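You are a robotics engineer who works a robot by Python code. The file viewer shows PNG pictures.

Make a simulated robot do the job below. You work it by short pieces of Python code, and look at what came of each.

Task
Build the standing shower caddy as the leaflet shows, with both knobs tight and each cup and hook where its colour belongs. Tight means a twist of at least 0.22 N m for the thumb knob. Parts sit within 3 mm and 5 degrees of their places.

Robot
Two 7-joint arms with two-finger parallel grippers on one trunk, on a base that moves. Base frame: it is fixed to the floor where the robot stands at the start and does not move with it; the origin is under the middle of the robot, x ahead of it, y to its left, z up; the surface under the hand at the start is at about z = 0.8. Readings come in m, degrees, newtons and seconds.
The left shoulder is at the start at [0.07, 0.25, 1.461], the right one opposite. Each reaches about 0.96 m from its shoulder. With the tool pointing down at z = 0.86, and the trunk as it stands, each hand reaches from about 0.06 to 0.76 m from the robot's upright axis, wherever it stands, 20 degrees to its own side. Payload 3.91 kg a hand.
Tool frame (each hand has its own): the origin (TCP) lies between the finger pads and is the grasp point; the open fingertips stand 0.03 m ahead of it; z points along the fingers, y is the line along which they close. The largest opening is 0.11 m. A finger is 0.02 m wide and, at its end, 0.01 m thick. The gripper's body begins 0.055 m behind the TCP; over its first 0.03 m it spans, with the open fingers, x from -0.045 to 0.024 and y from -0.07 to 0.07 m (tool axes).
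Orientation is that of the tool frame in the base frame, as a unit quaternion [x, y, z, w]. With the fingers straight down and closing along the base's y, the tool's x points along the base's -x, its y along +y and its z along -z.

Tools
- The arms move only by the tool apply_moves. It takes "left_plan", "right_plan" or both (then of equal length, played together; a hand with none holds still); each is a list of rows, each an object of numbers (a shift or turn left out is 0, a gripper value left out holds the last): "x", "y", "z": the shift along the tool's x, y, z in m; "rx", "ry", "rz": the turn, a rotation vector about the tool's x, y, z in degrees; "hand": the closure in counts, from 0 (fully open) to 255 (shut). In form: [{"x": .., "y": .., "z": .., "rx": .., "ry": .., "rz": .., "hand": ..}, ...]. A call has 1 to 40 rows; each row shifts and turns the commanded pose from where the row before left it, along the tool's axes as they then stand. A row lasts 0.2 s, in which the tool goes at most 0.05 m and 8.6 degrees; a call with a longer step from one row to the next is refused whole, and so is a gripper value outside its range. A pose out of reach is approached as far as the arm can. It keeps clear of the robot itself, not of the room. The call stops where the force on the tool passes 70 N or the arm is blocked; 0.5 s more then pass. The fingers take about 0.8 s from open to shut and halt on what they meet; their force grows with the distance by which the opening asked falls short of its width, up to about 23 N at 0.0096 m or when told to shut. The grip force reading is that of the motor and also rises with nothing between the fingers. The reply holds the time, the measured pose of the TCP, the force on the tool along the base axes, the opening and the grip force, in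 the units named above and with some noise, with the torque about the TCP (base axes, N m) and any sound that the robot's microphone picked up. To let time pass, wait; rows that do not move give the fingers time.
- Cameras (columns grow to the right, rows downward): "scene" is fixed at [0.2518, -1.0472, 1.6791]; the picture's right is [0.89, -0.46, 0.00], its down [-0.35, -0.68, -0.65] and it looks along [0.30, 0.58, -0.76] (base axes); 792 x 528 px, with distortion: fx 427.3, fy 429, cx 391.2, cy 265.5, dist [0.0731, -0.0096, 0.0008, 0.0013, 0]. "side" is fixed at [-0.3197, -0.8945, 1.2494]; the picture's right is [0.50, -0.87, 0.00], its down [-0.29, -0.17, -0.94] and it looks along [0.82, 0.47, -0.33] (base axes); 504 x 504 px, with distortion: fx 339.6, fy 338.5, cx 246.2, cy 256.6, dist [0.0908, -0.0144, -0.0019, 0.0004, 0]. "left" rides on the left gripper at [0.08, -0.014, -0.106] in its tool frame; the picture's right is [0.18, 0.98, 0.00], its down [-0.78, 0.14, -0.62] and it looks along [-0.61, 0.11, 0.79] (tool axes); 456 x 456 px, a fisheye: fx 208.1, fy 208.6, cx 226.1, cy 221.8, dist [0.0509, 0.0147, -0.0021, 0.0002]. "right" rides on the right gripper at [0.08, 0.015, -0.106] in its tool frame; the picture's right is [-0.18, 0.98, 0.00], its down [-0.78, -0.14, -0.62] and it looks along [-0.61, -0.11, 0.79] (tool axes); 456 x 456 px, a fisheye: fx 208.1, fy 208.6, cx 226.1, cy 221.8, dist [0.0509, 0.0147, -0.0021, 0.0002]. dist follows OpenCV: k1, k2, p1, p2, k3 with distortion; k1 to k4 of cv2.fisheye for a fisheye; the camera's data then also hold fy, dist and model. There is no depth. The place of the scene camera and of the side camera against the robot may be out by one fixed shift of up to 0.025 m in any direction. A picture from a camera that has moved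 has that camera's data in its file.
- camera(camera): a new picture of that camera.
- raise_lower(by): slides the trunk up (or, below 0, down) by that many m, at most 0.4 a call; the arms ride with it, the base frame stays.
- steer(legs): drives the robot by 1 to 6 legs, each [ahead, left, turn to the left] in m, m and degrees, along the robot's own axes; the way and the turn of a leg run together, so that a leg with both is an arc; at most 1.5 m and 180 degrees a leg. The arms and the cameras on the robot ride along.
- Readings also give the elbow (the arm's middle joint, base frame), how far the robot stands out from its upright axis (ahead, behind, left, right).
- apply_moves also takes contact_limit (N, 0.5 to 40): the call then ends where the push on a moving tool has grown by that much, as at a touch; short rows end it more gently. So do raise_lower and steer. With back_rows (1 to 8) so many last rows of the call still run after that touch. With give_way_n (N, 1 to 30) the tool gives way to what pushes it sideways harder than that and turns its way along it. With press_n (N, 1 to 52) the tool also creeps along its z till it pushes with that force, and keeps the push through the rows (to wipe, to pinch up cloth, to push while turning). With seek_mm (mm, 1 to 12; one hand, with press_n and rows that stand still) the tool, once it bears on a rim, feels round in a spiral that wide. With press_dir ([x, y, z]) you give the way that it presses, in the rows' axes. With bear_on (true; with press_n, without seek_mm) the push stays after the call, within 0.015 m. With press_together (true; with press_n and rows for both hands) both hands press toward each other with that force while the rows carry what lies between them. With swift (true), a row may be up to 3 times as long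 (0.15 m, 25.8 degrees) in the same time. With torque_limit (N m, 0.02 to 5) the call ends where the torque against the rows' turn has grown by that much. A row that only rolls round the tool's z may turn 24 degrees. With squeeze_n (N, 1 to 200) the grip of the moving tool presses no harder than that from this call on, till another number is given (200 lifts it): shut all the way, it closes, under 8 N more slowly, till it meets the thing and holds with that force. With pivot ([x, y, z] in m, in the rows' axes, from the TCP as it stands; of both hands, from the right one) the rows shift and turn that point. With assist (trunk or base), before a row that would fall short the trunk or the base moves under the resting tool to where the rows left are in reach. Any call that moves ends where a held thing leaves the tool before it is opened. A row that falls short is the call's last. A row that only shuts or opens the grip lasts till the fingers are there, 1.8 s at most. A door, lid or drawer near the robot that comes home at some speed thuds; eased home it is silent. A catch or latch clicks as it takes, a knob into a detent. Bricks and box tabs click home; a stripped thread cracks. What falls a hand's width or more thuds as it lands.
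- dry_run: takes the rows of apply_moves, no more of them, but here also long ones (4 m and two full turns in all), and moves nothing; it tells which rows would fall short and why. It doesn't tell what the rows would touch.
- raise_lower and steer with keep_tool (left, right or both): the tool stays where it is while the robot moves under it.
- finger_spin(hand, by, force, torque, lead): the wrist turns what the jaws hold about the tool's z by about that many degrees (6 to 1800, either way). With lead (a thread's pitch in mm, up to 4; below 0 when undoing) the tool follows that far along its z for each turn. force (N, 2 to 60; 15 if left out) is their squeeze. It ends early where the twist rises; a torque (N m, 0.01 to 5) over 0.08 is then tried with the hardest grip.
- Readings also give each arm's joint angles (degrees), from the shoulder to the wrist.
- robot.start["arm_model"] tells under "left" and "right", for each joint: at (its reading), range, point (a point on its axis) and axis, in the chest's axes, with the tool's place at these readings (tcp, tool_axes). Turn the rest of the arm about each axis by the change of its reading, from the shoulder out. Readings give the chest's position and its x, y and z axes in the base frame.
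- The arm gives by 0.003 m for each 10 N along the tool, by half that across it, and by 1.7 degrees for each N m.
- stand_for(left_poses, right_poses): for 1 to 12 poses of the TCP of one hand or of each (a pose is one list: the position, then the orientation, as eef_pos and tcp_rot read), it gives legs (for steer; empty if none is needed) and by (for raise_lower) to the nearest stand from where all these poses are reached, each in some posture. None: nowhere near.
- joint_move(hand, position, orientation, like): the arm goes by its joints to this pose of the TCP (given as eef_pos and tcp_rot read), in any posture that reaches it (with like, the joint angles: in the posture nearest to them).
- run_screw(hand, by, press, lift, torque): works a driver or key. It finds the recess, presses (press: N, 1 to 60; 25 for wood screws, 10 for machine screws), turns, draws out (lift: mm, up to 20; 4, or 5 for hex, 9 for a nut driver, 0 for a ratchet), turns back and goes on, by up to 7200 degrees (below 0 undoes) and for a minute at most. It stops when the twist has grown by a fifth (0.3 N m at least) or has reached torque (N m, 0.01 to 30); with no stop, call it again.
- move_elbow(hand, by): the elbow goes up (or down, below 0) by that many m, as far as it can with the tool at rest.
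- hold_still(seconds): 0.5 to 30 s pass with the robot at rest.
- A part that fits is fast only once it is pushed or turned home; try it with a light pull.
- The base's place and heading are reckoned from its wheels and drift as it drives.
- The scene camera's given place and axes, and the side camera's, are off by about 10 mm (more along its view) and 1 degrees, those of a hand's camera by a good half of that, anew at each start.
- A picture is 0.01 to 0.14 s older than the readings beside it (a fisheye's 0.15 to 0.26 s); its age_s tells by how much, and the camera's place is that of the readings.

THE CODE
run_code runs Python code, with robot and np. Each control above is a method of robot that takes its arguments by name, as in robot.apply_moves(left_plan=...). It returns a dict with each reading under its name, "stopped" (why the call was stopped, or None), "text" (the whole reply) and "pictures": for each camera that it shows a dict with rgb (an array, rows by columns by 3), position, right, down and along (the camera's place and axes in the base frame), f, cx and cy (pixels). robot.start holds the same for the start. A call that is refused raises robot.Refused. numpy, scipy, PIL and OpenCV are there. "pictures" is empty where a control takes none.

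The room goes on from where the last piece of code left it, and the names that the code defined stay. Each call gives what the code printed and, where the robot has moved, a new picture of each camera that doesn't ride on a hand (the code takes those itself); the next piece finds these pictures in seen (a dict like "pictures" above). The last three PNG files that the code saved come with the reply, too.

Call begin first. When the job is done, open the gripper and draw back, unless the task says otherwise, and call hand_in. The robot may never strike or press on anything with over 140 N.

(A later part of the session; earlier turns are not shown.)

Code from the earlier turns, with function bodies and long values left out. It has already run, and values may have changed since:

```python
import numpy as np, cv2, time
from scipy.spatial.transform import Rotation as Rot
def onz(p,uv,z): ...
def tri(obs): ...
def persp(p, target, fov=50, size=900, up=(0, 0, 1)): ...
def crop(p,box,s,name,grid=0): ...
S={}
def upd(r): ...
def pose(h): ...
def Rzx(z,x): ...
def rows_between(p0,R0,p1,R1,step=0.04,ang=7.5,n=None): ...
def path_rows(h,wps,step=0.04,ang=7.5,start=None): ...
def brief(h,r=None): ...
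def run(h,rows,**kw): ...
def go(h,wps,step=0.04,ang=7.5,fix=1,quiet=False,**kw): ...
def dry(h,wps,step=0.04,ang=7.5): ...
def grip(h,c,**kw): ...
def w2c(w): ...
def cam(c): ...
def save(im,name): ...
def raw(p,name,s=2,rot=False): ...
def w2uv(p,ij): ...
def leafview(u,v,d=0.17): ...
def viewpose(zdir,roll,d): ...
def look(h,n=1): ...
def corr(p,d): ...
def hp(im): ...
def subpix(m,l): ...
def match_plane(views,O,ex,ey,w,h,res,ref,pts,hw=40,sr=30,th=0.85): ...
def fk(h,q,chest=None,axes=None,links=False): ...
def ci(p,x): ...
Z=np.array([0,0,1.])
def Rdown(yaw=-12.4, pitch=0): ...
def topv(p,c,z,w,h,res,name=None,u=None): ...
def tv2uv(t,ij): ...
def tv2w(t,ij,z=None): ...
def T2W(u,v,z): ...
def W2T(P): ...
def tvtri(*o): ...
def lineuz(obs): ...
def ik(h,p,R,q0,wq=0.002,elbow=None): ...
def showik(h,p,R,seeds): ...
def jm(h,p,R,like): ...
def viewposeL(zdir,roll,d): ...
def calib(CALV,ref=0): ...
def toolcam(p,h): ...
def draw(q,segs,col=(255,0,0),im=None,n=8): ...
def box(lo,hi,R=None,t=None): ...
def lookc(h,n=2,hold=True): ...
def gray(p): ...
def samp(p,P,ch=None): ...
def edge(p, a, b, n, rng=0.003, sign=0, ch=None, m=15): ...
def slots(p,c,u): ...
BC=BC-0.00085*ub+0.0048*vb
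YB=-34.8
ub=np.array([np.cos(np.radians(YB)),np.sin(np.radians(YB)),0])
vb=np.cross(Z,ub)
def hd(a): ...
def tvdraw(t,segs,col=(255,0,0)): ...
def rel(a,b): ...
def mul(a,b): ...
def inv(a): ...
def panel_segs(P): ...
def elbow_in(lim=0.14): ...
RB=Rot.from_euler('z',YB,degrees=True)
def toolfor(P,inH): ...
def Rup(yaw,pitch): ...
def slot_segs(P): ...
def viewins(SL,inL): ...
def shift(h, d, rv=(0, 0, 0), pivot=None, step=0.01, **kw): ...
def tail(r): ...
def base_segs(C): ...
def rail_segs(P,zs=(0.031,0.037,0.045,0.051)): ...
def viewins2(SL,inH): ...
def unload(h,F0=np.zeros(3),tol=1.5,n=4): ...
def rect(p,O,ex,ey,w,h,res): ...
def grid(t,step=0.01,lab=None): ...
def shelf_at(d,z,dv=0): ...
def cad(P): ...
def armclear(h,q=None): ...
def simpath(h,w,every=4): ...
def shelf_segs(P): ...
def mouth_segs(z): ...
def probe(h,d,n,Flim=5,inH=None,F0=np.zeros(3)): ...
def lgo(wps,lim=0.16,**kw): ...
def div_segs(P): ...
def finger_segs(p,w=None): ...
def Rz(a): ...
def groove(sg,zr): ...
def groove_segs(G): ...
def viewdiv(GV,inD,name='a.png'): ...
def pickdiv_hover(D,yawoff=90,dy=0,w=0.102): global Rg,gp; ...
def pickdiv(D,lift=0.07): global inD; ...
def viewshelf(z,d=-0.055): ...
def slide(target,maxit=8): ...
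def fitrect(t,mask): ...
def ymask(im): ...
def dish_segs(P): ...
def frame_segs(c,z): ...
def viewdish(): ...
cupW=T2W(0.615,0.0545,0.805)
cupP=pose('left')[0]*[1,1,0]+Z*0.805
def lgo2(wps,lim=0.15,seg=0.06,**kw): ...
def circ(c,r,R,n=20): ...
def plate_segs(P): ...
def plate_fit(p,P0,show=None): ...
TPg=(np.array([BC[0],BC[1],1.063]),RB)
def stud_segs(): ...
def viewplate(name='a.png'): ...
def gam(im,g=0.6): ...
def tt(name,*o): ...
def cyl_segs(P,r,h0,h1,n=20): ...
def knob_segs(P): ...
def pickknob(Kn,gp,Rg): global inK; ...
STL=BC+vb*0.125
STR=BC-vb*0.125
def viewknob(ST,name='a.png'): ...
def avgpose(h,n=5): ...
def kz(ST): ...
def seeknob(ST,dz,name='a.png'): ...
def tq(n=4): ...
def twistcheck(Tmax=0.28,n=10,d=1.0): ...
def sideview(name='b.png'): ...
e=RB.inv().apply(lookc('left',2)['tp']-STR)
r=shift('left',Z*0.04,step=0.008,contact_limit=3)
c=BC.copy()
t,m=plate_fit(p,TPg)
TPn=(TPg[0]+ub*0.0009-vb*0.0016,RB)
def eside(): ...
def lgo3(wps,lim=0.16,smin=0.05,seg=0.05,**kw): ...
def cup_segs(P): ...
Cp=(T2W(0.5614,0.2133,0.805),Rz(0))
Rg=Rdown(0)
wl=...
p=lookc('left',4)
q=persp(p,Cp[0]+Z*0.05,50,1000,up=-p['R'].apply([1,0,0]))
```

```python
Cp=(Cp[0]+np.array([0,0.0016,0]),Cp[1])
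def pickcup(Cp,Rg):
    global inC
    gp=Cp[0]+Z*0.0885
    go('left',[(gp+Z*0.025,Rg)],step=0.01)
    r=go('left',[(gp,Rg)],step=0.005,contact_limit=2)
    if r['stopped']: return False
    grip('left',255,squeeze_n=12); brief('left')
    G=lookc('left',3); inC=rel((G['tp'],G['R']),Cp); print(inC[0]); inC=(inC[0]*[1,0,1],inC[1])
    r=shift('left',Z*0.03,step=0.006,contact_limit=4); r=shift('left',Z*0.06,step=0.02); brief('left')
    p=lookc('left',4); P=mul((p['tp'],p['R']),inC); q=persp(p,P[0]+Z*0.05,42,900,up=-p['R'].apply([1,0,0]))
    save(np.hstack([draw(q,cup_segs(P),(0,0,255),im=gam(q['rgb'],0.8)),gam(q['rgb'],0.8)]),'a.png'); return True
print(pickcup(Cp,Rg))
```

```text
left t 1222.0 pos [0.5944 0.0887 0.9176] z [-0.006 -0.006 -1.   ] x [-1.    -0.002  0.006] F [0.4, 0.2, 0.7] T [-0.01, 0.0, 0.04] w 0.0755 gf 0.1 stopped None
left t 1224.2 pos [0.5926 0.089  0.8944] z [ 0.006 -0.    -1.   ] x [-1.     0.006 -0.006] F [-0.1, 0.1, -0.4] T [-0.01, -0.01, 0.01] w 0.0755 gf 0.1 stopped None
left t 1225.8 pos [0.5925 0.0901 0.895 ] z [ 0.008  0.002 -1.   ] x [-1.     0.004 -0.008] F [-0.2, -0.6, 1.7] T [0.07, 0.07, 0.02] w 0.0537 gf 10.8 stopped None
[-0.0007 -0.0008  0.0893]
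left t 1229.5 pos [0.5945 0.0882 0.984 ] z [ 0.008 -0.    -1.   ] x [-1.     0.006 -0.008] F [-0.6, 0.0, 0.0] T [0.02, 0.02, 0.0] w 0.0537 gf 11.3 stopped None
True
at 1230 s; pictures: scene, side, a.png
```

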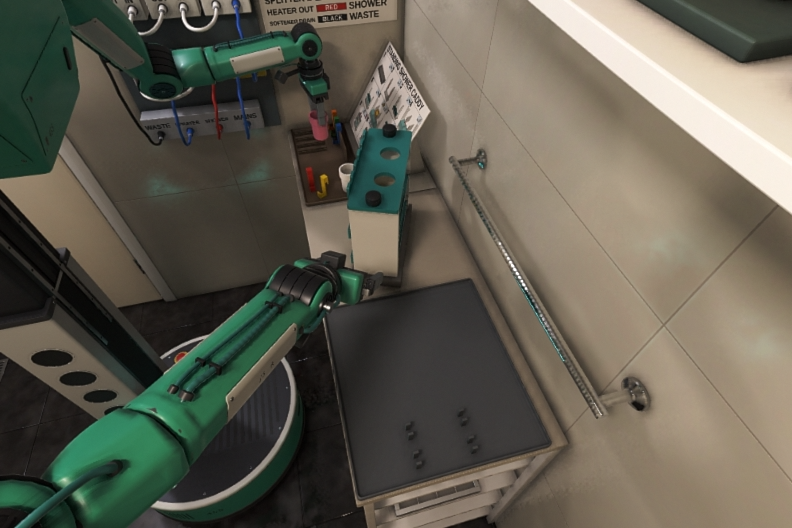

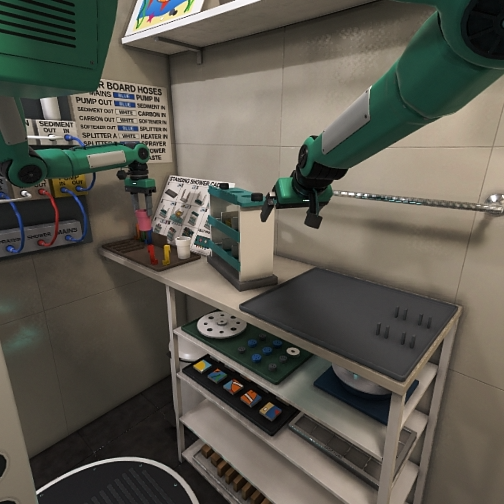

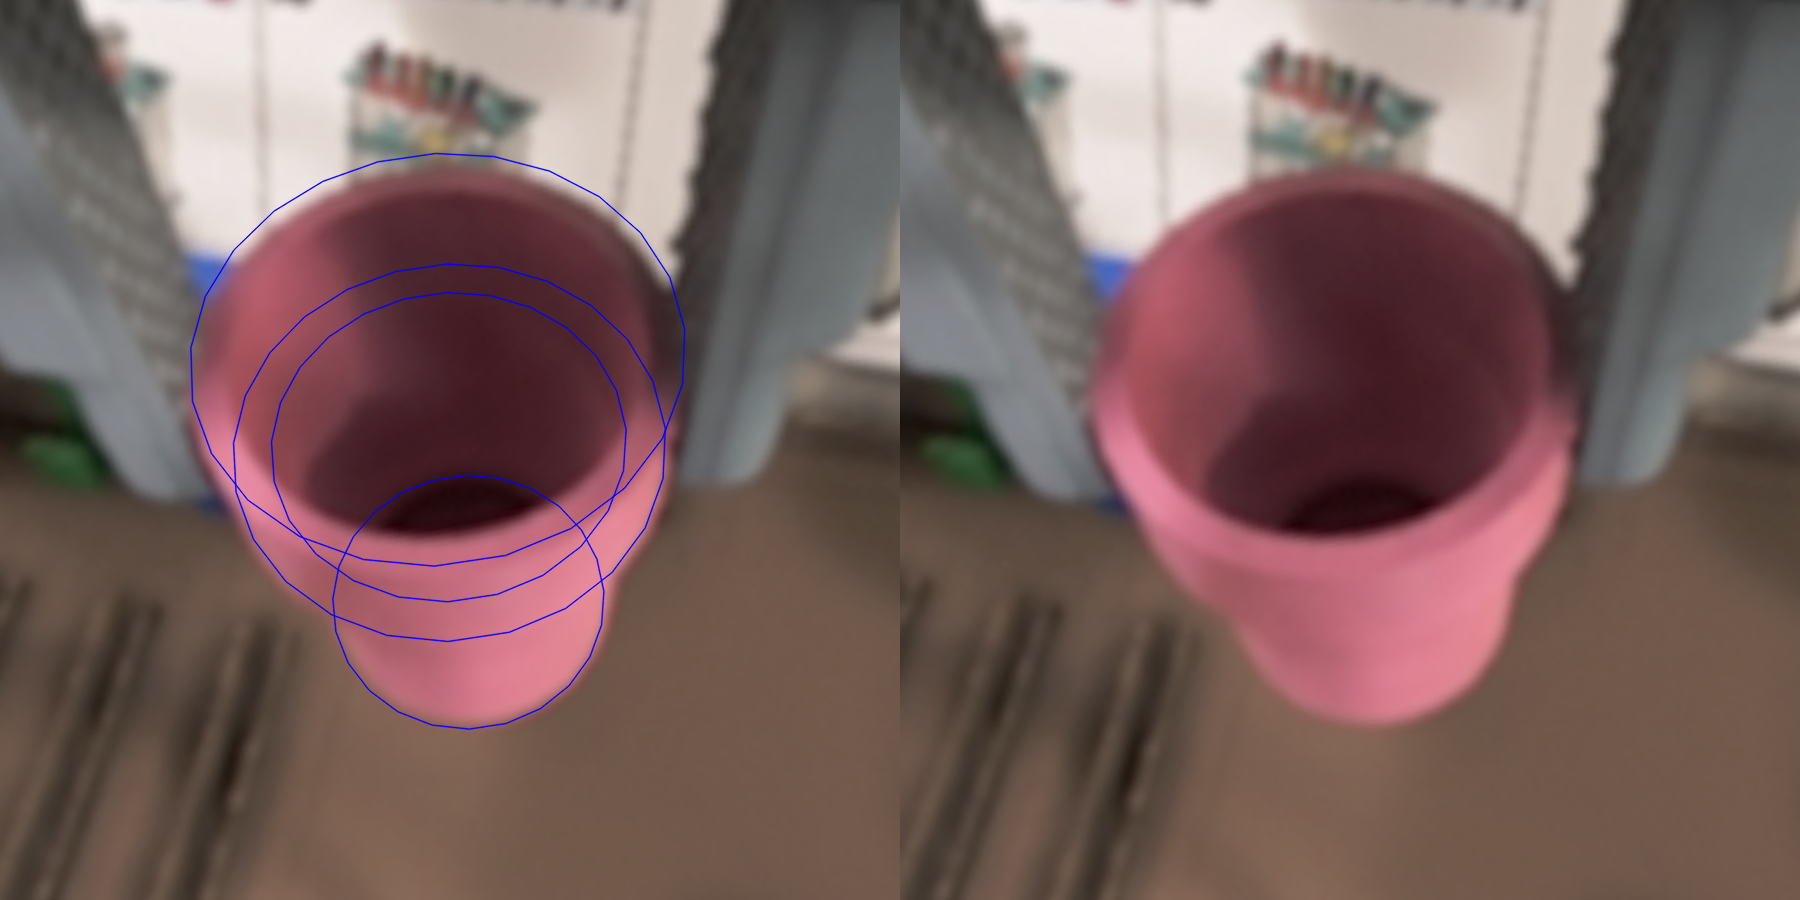

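```python
def cuphole(sg): return TPn[0]+ub*0.012+vb*0.048*sg
HL=cuphole(1); Rc=Rdown(0)
def cuptool(H,dz,Rc): 
    # cup axis vertical over H, bottom dz above the plate top
    ax=inC[1].apply([0,0,1]); w_=Rc.apply(ax); dR=Rot.from_rotvec(np.cross(w_,Z)); R=dR*Rc
    return (H+Z*dz-R.apply(inC[0]),R)
tC=cuptool(HL,0.012,Rc)
wl=[(T2W(0.61,0.15,1.0),Rdown(-5,3)),(T2W(0.68,0.08,1.06),Rdown(-5,8)),(T2W(0.69,0.05,1.195),Rdown(-5,14)),(tC[0]+Z*0.028,Rdown(0,6))]
ok=lgo3(wl,lim=0.17)
if ok:
    go('left',[tC],step=0.01,contact_limit=3); print(S['left_joint angles'],W2T(S['left_elbow']))
def viewcup(H,name='a.png'):
    p=lookc('left',4); P=mul((p['tp'],p['R']),inC); print('cup',(RB.inv().apply(P[0]-H)*1000).round(1),P[1].apply([0,0,1]))
    q=persp(p,H+Z*0.02,36,900,up=-p['R'].apply([1,0,0]))
    a=draw(q,circ(H,0.0245,RB,30),(255,255,0),draw(q,cup_segs(P),(0,0,255),im=gam(q['rgb'],0.8)))
    pr=lookc('right',4); q=persp(pr,H+Z*0.03,24,900,up=Z); b=draw(q,circ(H,0.0245,RB,30),(255,255,0),draw(q,cup_segs(P),(0,0,255),im=gam(q['rgb'],0.7)))
    save(np.hstack([a,b]),name)
viewcup(HL)
```

```text
L [ 0.6889 -0.1515  1.1924] [43.0, 8.3, -29.0, 86.9, 24.7, -115.6, 43.1] [0.385 0.02  1.211] 0.107
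left t 1245.3 pos [ 0.64   -0.2968  1.165 ] z [ 0.004  0.002 -1.   ] x [-1.     0.    -0.004] F [0.1, 0.4, -0.3] T [-0.04, 0.0, -0.02] w 0.0537 gf 11.3 stopped None
[43.1, 7.7, -29.1, 81.5, 27.5, -115.6, 42.8] [0.3856 0.0147 1.2132]
cup [ 0.5 -1.7 12.4] [0.0042 0.002  1.    ]
at 1246 s; pictures: scene, side, a.png
```

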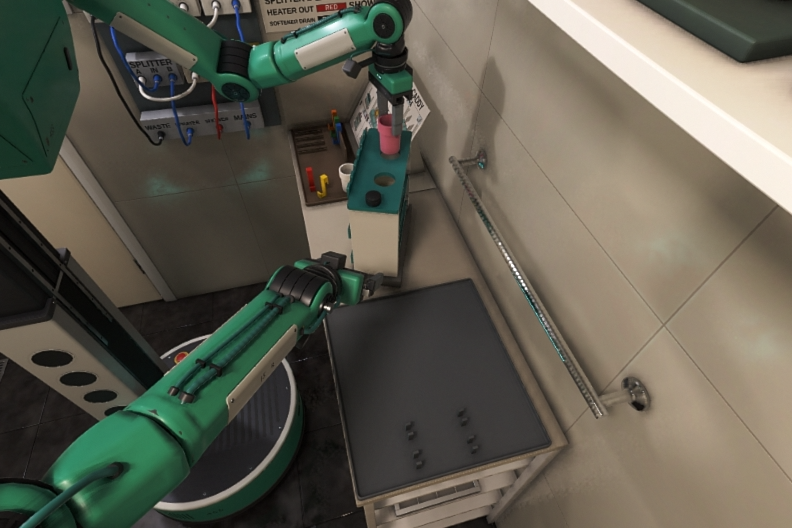

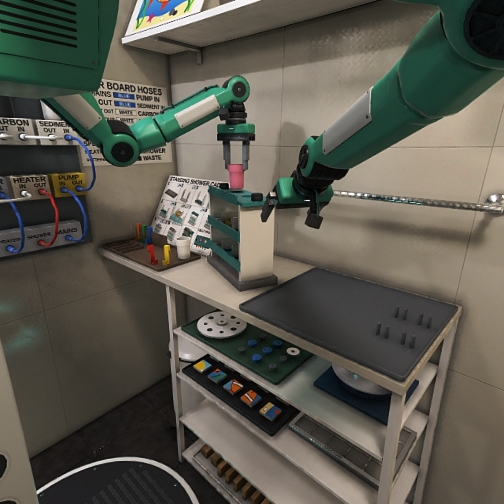

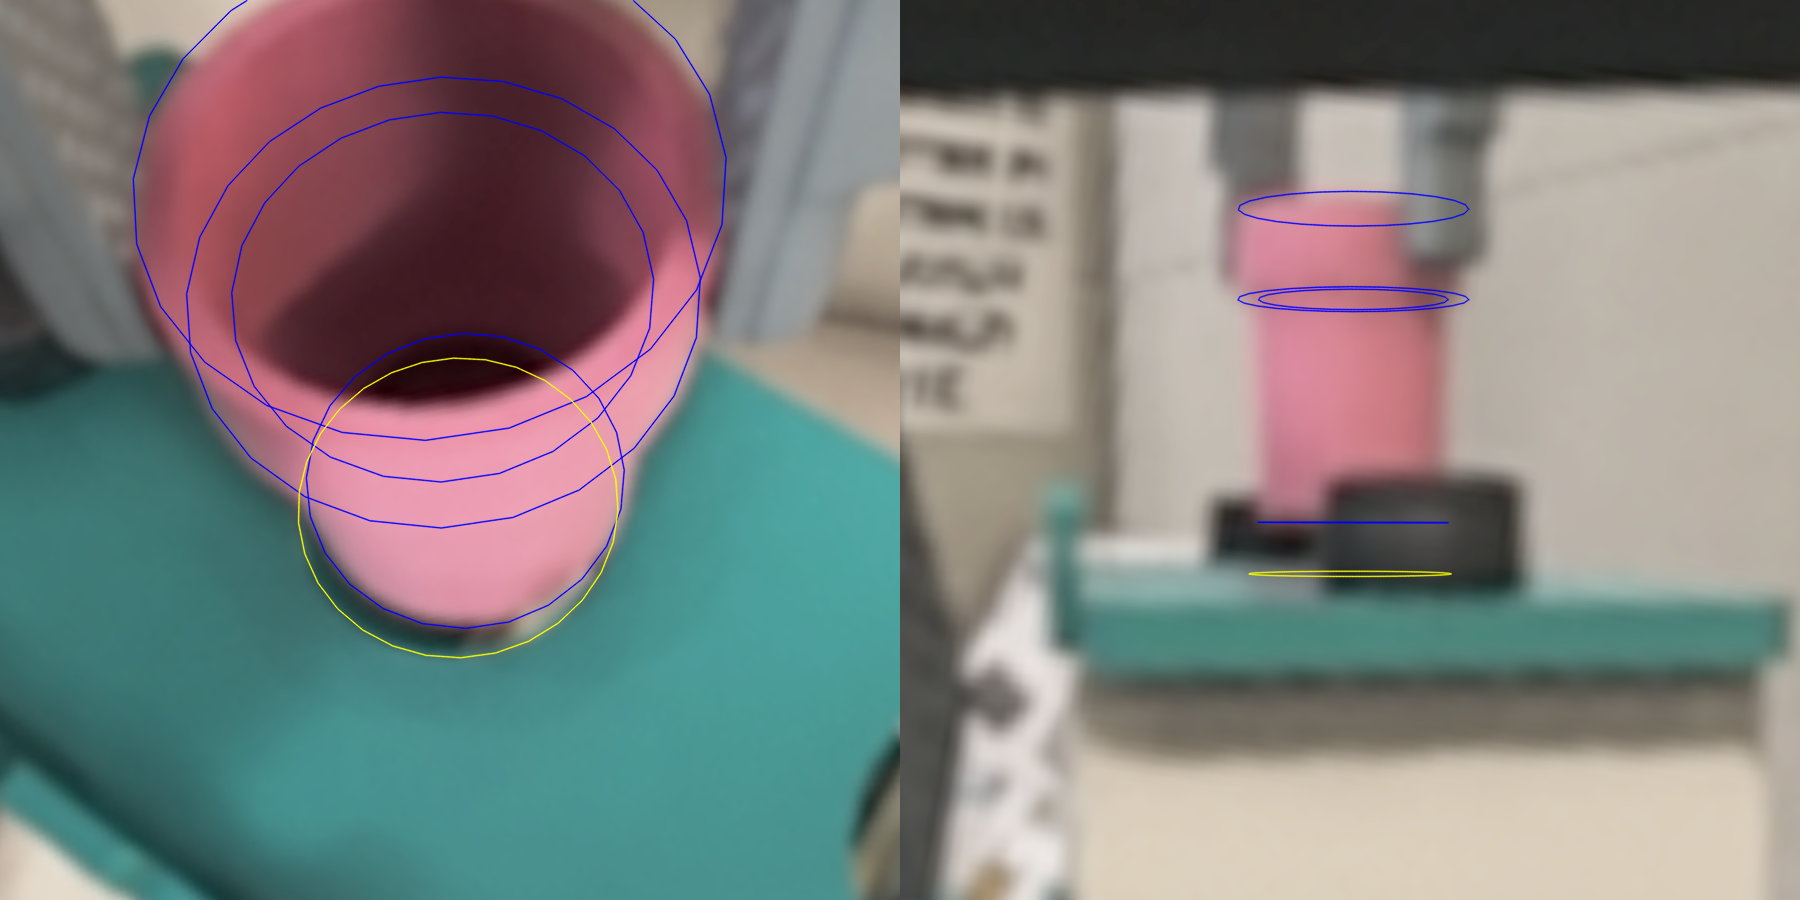

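```python
shift('left',-ub*0.0003+vb*0.0010)
r=shift('left',-Z*0.072,step=0.003,contact_limit=2.5); brief('left')
viewcup(HL)
```

```text
STOPPED: stopped in row 25 (left hand): the force on the tool changed by as much as was asked; the commanded pose now lies on the row's line, as far along as the tool got
left t 1252.1 pos [ 0.6397 -0.296   1.0997] z [ 0.006  0.002 -1.   ] x [-1.     0.    -0.006] F [-0.1, -0.3, 0.3] T [0.03, 0.02, -0.03] w 0.0538 gf 10.9 stopped stopped in row 25 (left hand): the force on the tool changed by as much as was asked; the commanded pose now lies on the row's line, as far along as the tool got
cup [  0.5  -0.1 -53.2] [0.0015 0.0008 1.    ]
at 1253 s; pictures: scene, side, a.png
```

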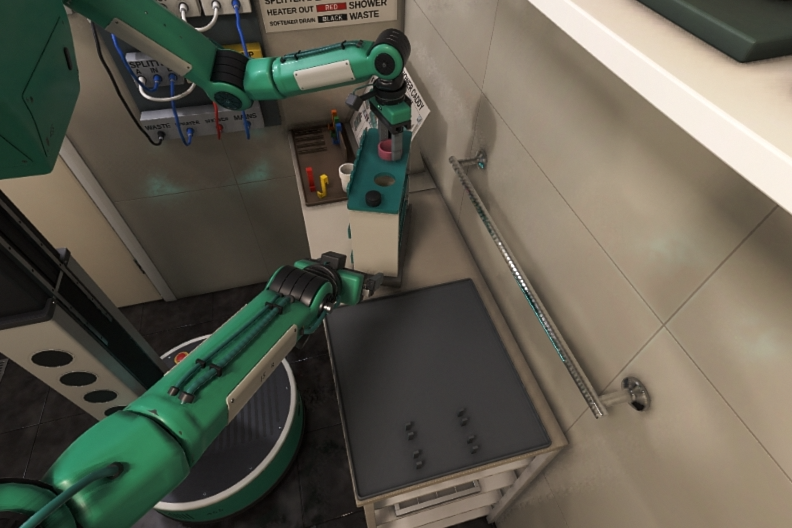

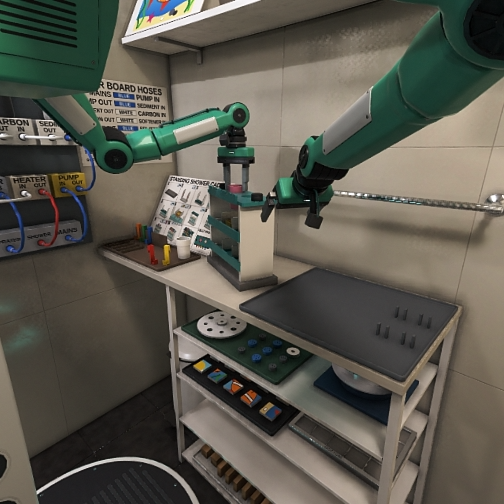

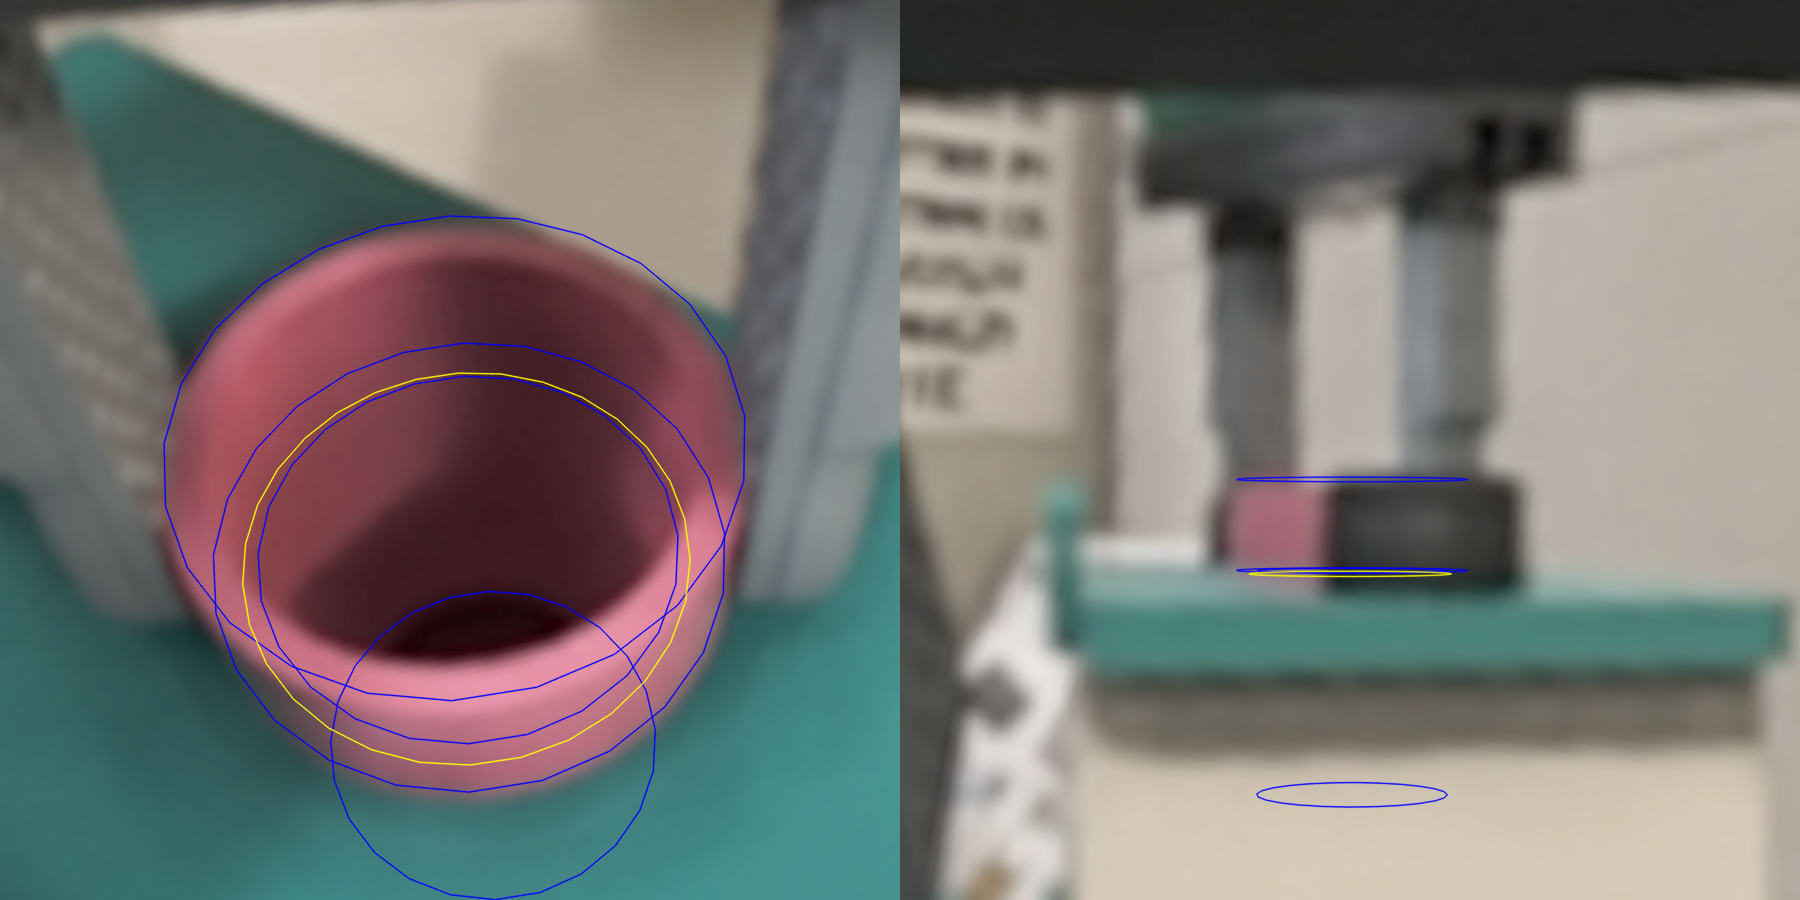

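```python
probe('left',-Z*0.0006,2,2.0,inC); unload('left')
grip('left',w2c(0.072),squeeze_n=200); r=shift('left',Z*0.025,step=0.005,contact_limit=2); r=shift('left',Z*0.02,step=0.01)
Cw=(T2W(0.615,0.0545,0.805),Rz(0)); Rg=Rdown(5)
wl=[(T2W(0.69,0.05,1.15),Rdown(0,10)),(T2W(0.66,0.10,1.04),Rdown(0,6)),(T2W(0.62,0.09,0.96),Rg),(Cw[0]+Z*0.135,Rg)]
ok=lgo3(wl,lim=0.17)
grip('left',w2c(0.075))
p=lookc('left',4); q=persp(p,Cw[0]+Z*0.05,50,1000,up=-p['R'].apply([1,0,0]))
def cup_segs(P): return cyl_segs(P,0.027,0.054,0.075,24)+cyl_segs(P,0.0225,0.0,0.054,24)
save(draw(q,cup_segs(Cw),(0,0,255),im=gam(q['rgb'],0.8)),'a.png')
```

```text
[ 13.1  46.2 187.4] [-0.1  0.9 -0.2] [ 0.05  0.01 -0.02]
[ 12.9  45.9 187.4] [1.1 0.6 2.2] [ 0.08 -0.02 -0.02]
force [ 0.1  -0.15  0.57]
L [0.6153 0.0542 0.9404] [20.9, 24.0, -20.9, 76.5, 28.6, -89.5, 30.5] [0.249 0.125 1.154] 0.13
at 1271 s; pictures: scene, side, a.png
```

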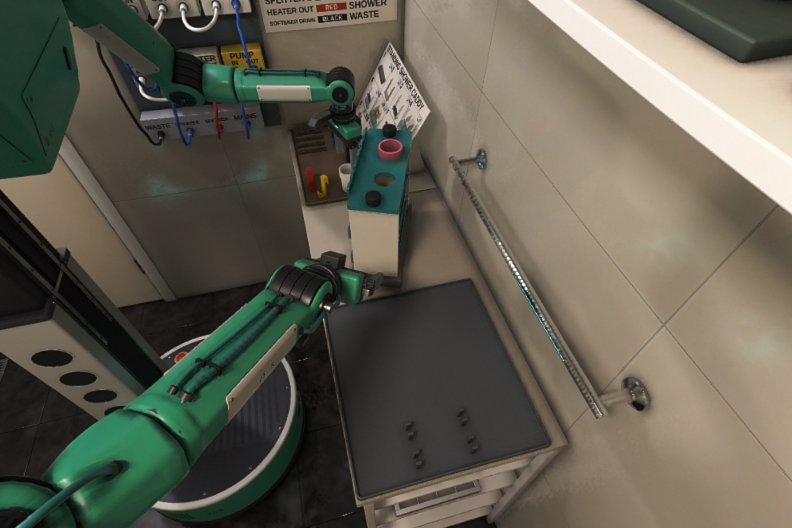

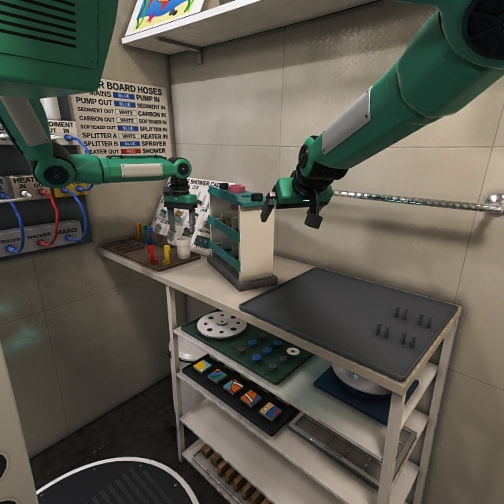

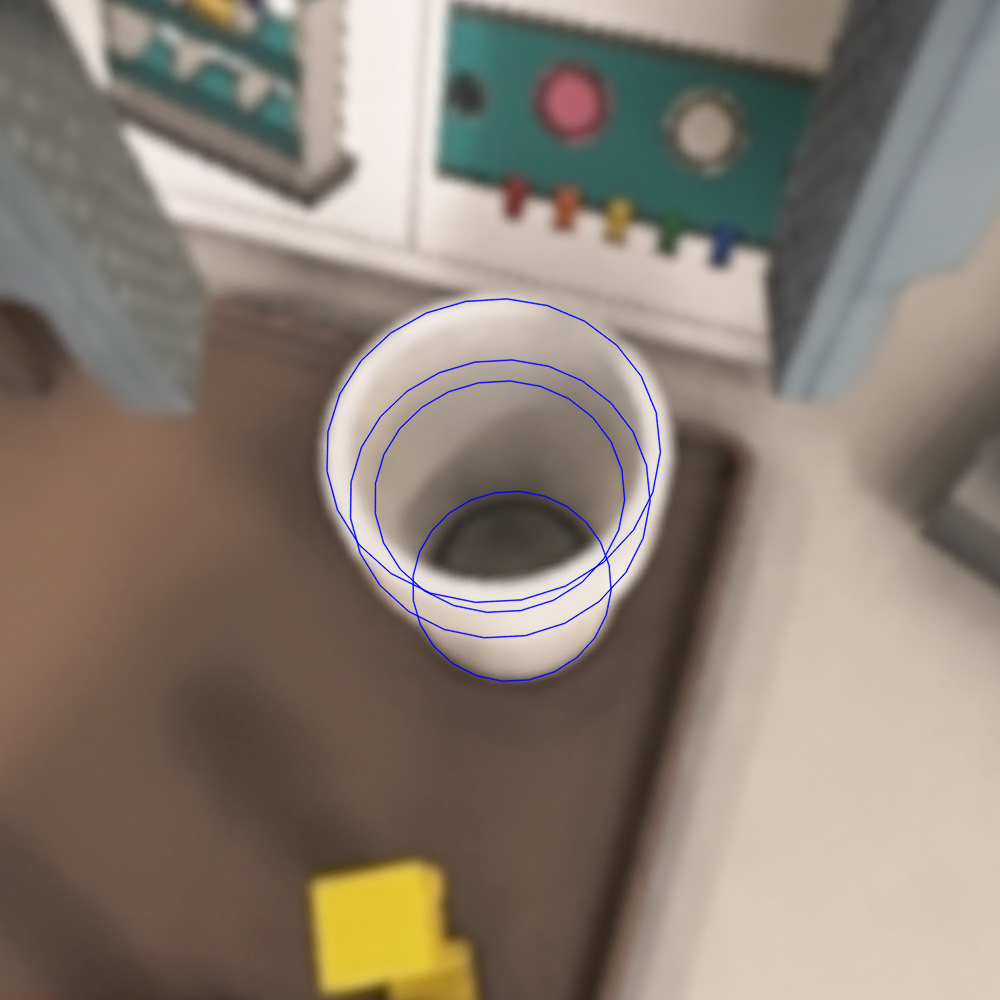

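```python
Cw=(Cw[0]+np.array([0.0003,-0.0006,0]),Cw[1])
print(pickcup(Cw,Rg))
HR=cuphole(-1); Rc=Rdown(0); tC=cuptool(HR,0.012,Rc)
wl=[(T2W(0.65,0.09,1.03),Rdown(0,5)),(T2W(0.68,0.07,1.08),Rdown(-5,8)),(T2W(0.68,0.05,1.20),Rdown(-5,15)),(tC[0]+Z*0.034,Rdown(0,8))]
ok=lgo3(wl,lim=0.17)
if ok:
    go('left',[tC],step=0.01,contact_limit=3); print(S['left_joint angles'],W2T(S['left_elbow']))
viewcup(HR,'b.png')
```

```text
left t 1272.1 pos [ 0.6128 -0.0793  0.919 ] z [-0.002 -0.002 -1.   ] x [-0.996 -0.086  0.002] F [-0.6, 0.0, 0.1] T [0.0, 0.02, -0.03] w 0.0748 gf 0.1 stopped None
left t 1273.6 pos [ 0.612  -0.0792  0.893 ] z [-0.002 -0.    -1.   ] x [-0.996 -0.086  0.002] F [0.1, -0.6, 0.1] T [0.0, 0.02, 0.02] w 0.0748 gf 0.2 stopped None
left t 1275.0 pos [ 0.6116 -0.0803  0.8938] z [ 0.  0. -1.] x [-0.996 -0.086  0.   ] F [0.3, 0.3, 1.8] T [-0.03, 0.02, 0.0] w 0.0538 gf 10.8 stopped None
[-0.0011  0.0008  0.0884]
left t 1278.4 pos [ 0.6129 -0.0786  0.9842] z [ 0.  0. -1.] x [-0.996 -0.086  0.   ] F [-0.1, 0.0, 0.1] T [-0.01, -0.01, -0.01] w 0.0538 gf 11.5 stopped None
True
L [ 0.652  -0.2423  1.1971] [55.4, 14.0, -57.1, 90.0, 46.1, -106.6, 69.5] [0.429 0.047 1.276] 0.2
left t 1293.3 pos [ 0.5836 -0.3755  1.1638] z [ 0.002 -0.    -1.   ] x [-1.     0.004 -0.002] F [0.6, -0.7, 0.1] T [-0.01, 0.01, -0.01] w 0.0538 gf 11.2 stopped None
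[53.4, 12.8, -55.8, 83.9, 50.0, -105.9, 66.3] [0.4239 0.0441 1.2655]
cup [-0.3 -0.7 11.9] [-0.0026 -0.0009  1.    ]
at 1294 s; pictures: scene, side, a.png, b.png
```

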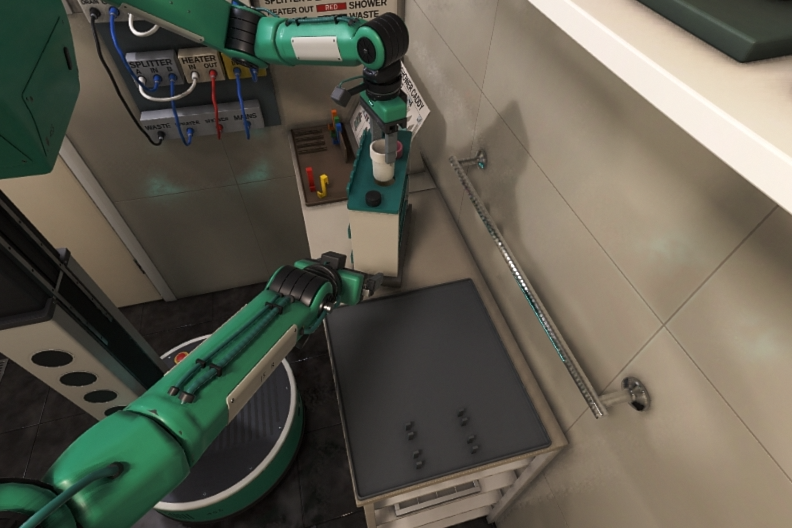

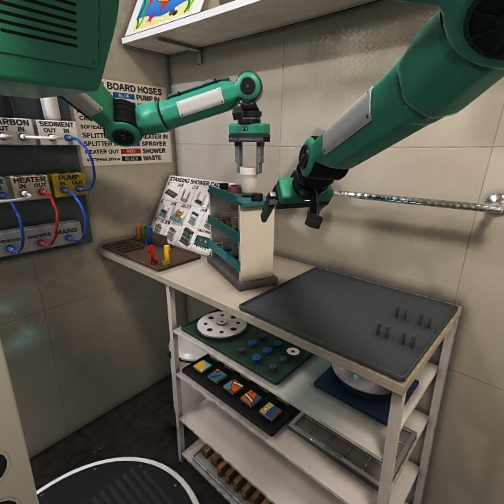

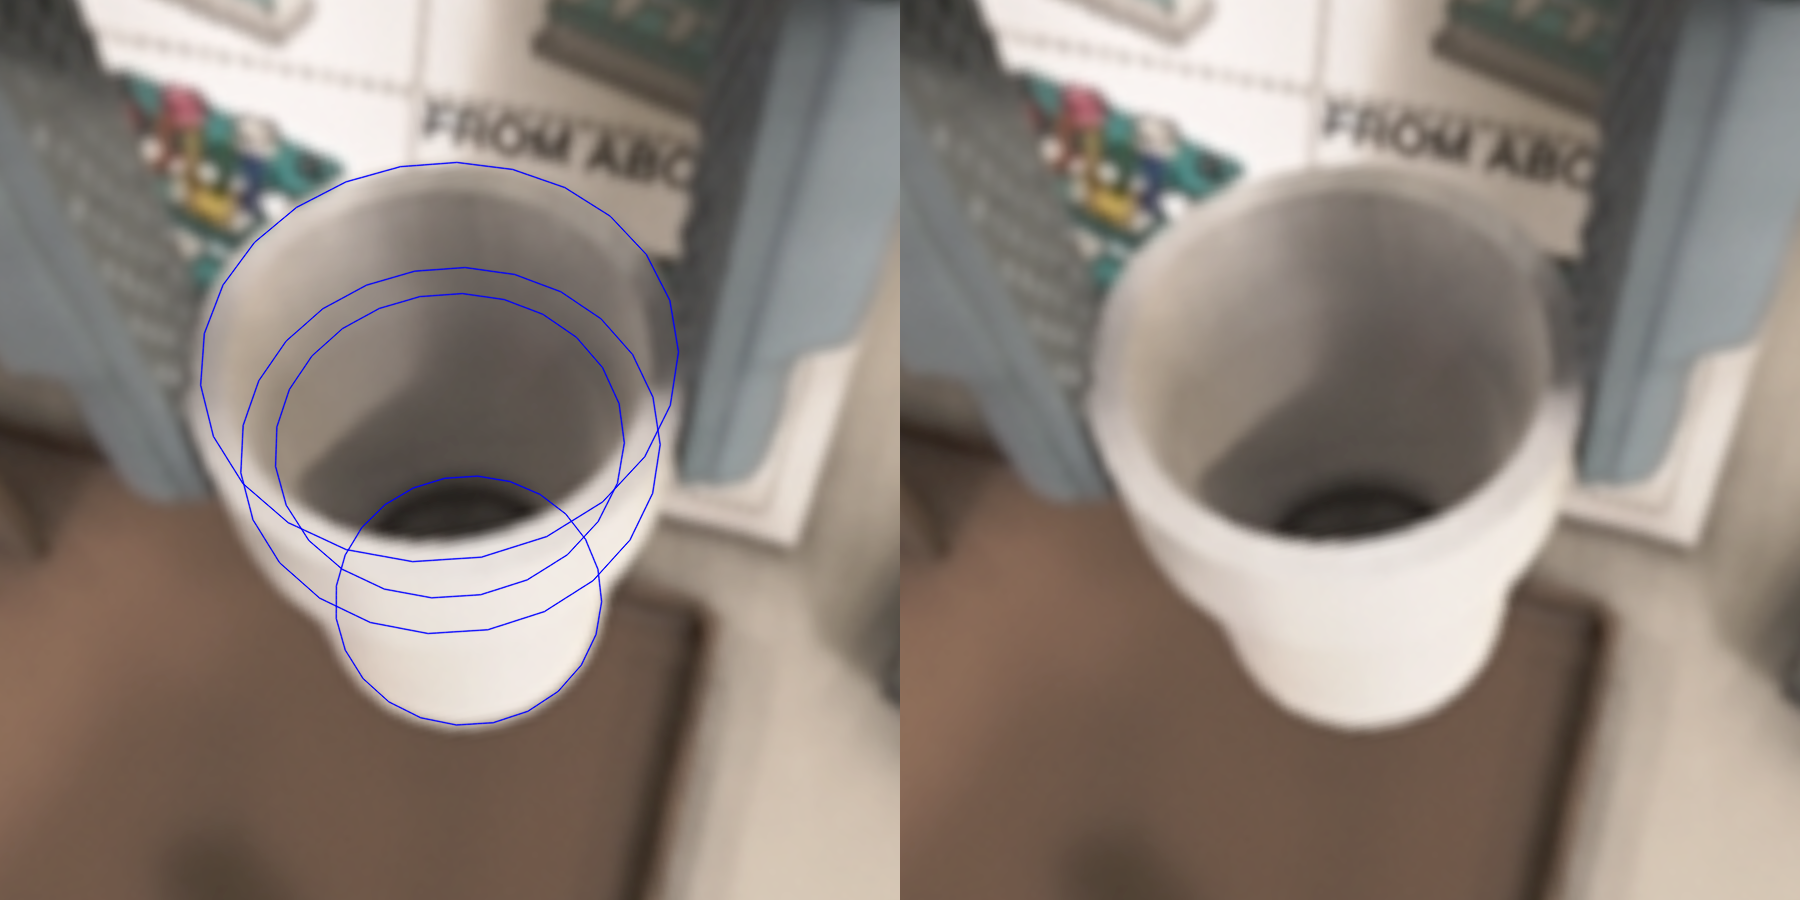

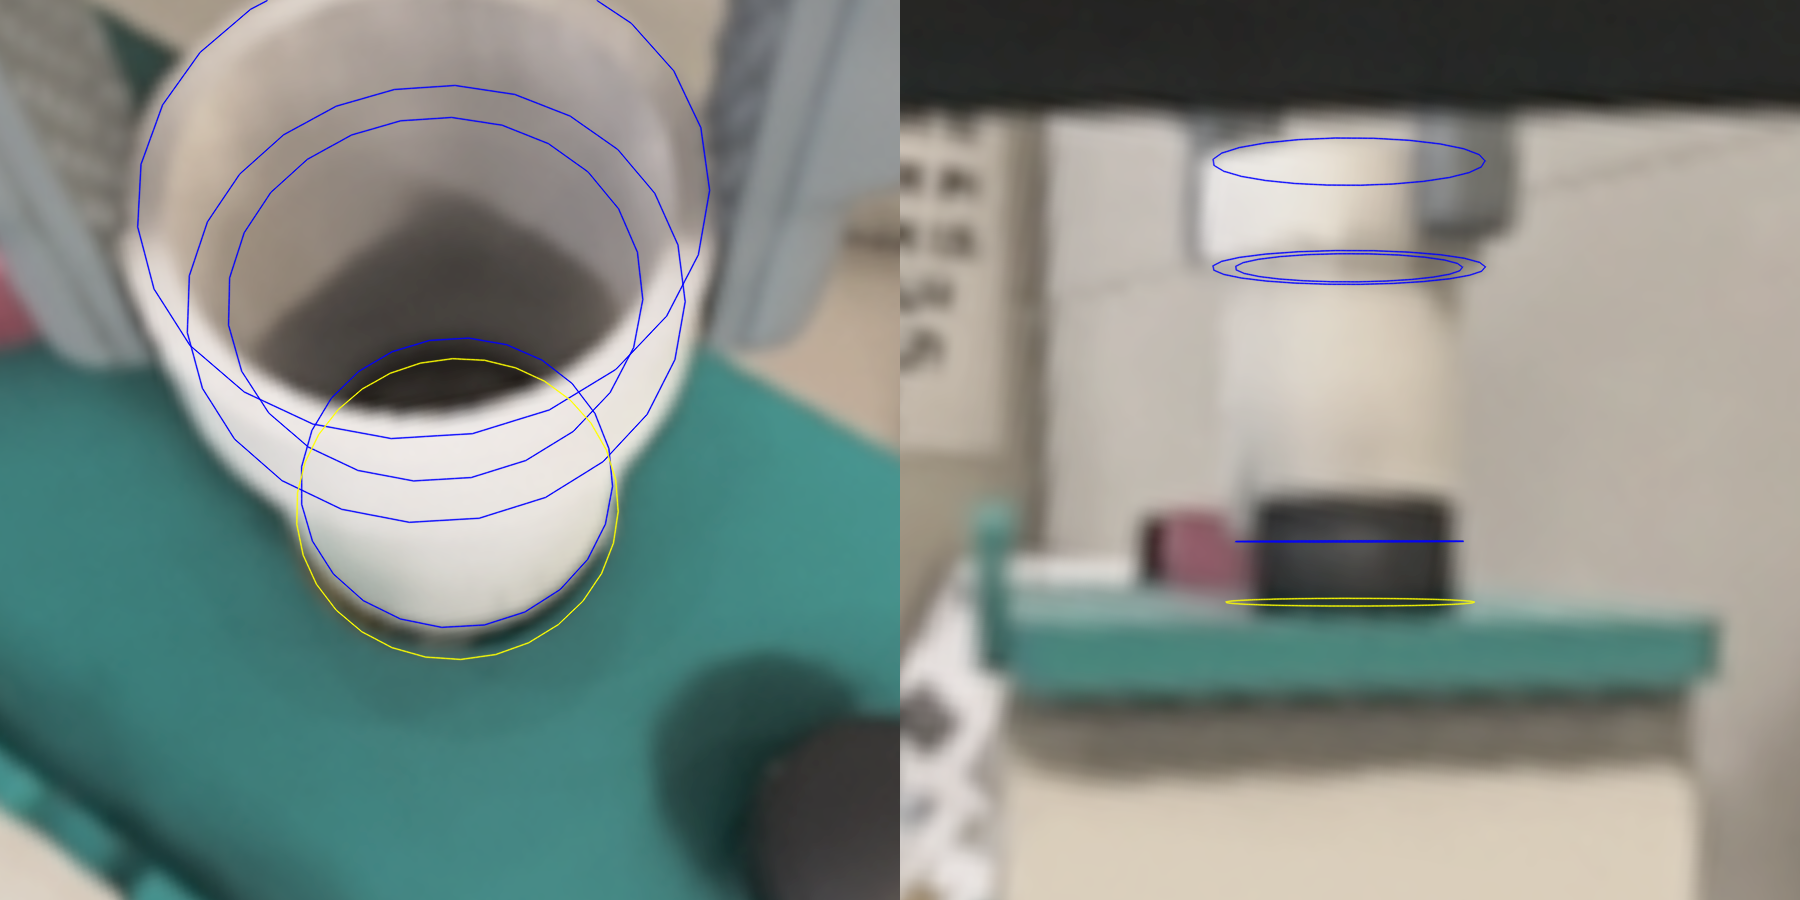

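```python
shift('left',ub*0.0008+vb*0.0003)
r=shift('left',-Z*0.072,step=0.003,contact_limit=2.5); brief('left')
e=RB.inv().apply(mul(pose('left'),inC)[0]-HR); print(e*1000)
if e[2]<-0.05:
    probe('left',-Z*0.0006,2,2.0,inC); unload('left')
    grip('left',w2c(0.072),squeeze_n=200); r=shift('left',Z*0.025,step=0.005,contact_limit=2); r=shift('left',Z*0.02,step=0.01)
    NV=[]
    for v_,u_ in ((-0.04,-0.03),(0.04,-0.03),(0.0,-0.085)):
        go('left',[(TPn[0]+vb*v_+ub*u_+Z*0.072,Rdown(YB))],step=0.02,quiet=True); NV.append(lookc('left',5))
    c=TPn[0]-ub*0.045
    ims=[]
    for p in NV:
        t=topv(p,c,1.081,0.26,0.05,0.00015,u=ub); t['rgb']=gam(t['rgb'],0.8); s=[]
        for k in range(-2,3): s+=box([-0.061,0.04*k-0.009,0.018],[-0.055,0.04*k+0.009,0.018],RB,TPn[0])
        ims.append(tvdraw(t,s))
    save(np.vstack(ims),'a.png')
```

```text
STOPPED: stopped in row 16 (left hand): the force on the tool changed by as much as was asked; the commanded pose now lies on the row's line, as far along as the tool got
left t 1298.5 pos [ 0.5849 -0.3764  1.1224] z [ 0.004  0.002 -1.   ] x [-1.     0.004 -0.004] F [1.5, 1.5, -0.2] T [0.11, -0.07, -0.01] w 0.0537 gf 10.6 stopped stopped in row 16 (left hand): the force on the tool changed by as much as was asked; the commanded pose now lies on the row's line, as far along as the tool got
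[  0.9299  -1.2665 -29.0412]
at 1298 s; pictures: scene, side
```

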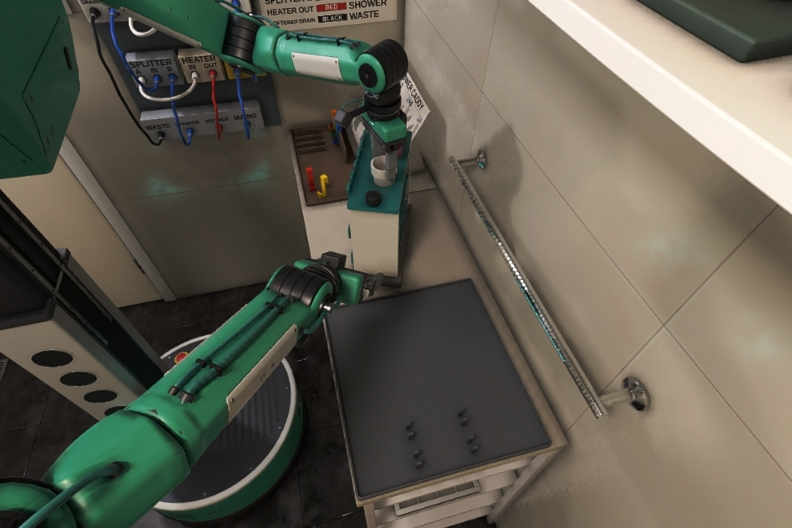

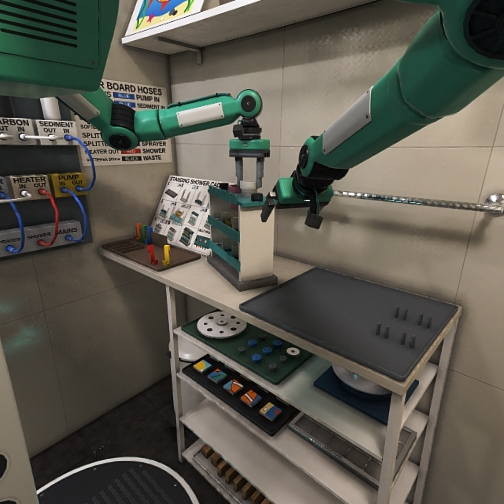

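```python
shift('left',vb*0.0012)
r=shift('left',-Z*0.030,step=0.002,contact_limit=2.5); brief('left')
e=RB.inv().apply(mul(pose('left'),inC)[0]-HR); print(e*1000)
def notchsurvey():
    global NV
    NV=[]
    for v_,u_ in ((-0.04,-0.03),(0.04,-0.03),(0.0,-0.085)):
        go('left',[(TPn[0]+vb*v_+ub*u_+Z*0.072,Rdown(YB))],step=0.02,quiet=True); NV.append(lookc('left',5))
    c=TPn[0]-ub*0.045
    ims=[]
    for p in NV:
        t=topv(p,c,1.081,0.26,0.05,0.00015,u=ub); t['rgb']=gam(t['rgb'],0.8); s=[]
        for k in range(-2,3): s+=box([-0.061,0.04*k-0.009,0.018],[-0.055,0.04*k+0.009,0.018],RB,TPn[0])
        ims.append(tvdraw(t,s))
    save(np.vstack(ims),'a.png')
if e[2]<-0.05:
    probe('left',-Z*0.0006,2,2.0,inC); unload('left')
    grip('left',w2c(0.072),squeeze_n=200); r=shift('left',Z*0.025,step=0.005,contact_limit=2); r=shift('left',Z*0.02,step=0.01)
    notchsurvey()
```

```text
STOPPED: stopped in row 14 (left hand): the force on the tool changed by as much as was asked; the commanded pose now lies on the row's line, as far along as the tool got
left t 1302.3 pos [ 0.5856 -0.3756  1.1003] z [ 0.002 -0.    -1.   ] x [-1.     0.004 -0.002] F [1.3, 0.6, -0.7] T [0.04, -0.06, -0.01] w 0.0537 gf 11.1 stopped stopped in row 14 (left hand): the force on the tool changed by as much as was asked; the commanded pose now lies on the row's line, as far along as the tool got
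[  1.0034  -0.4562 -51.1441]
[ 14.1 -50.2 189.1] [ 0.5  0.7 -0.5] [ 0.03 -0.02  0.03]
[ 13.5 -49.9 187.1] [1.5 1.5 0.4] [ 0.04 -0.01  0.  ]
force [ 0.02  0.48 -0.56]
at 1315 s; pictures: scene, side, a.png
```

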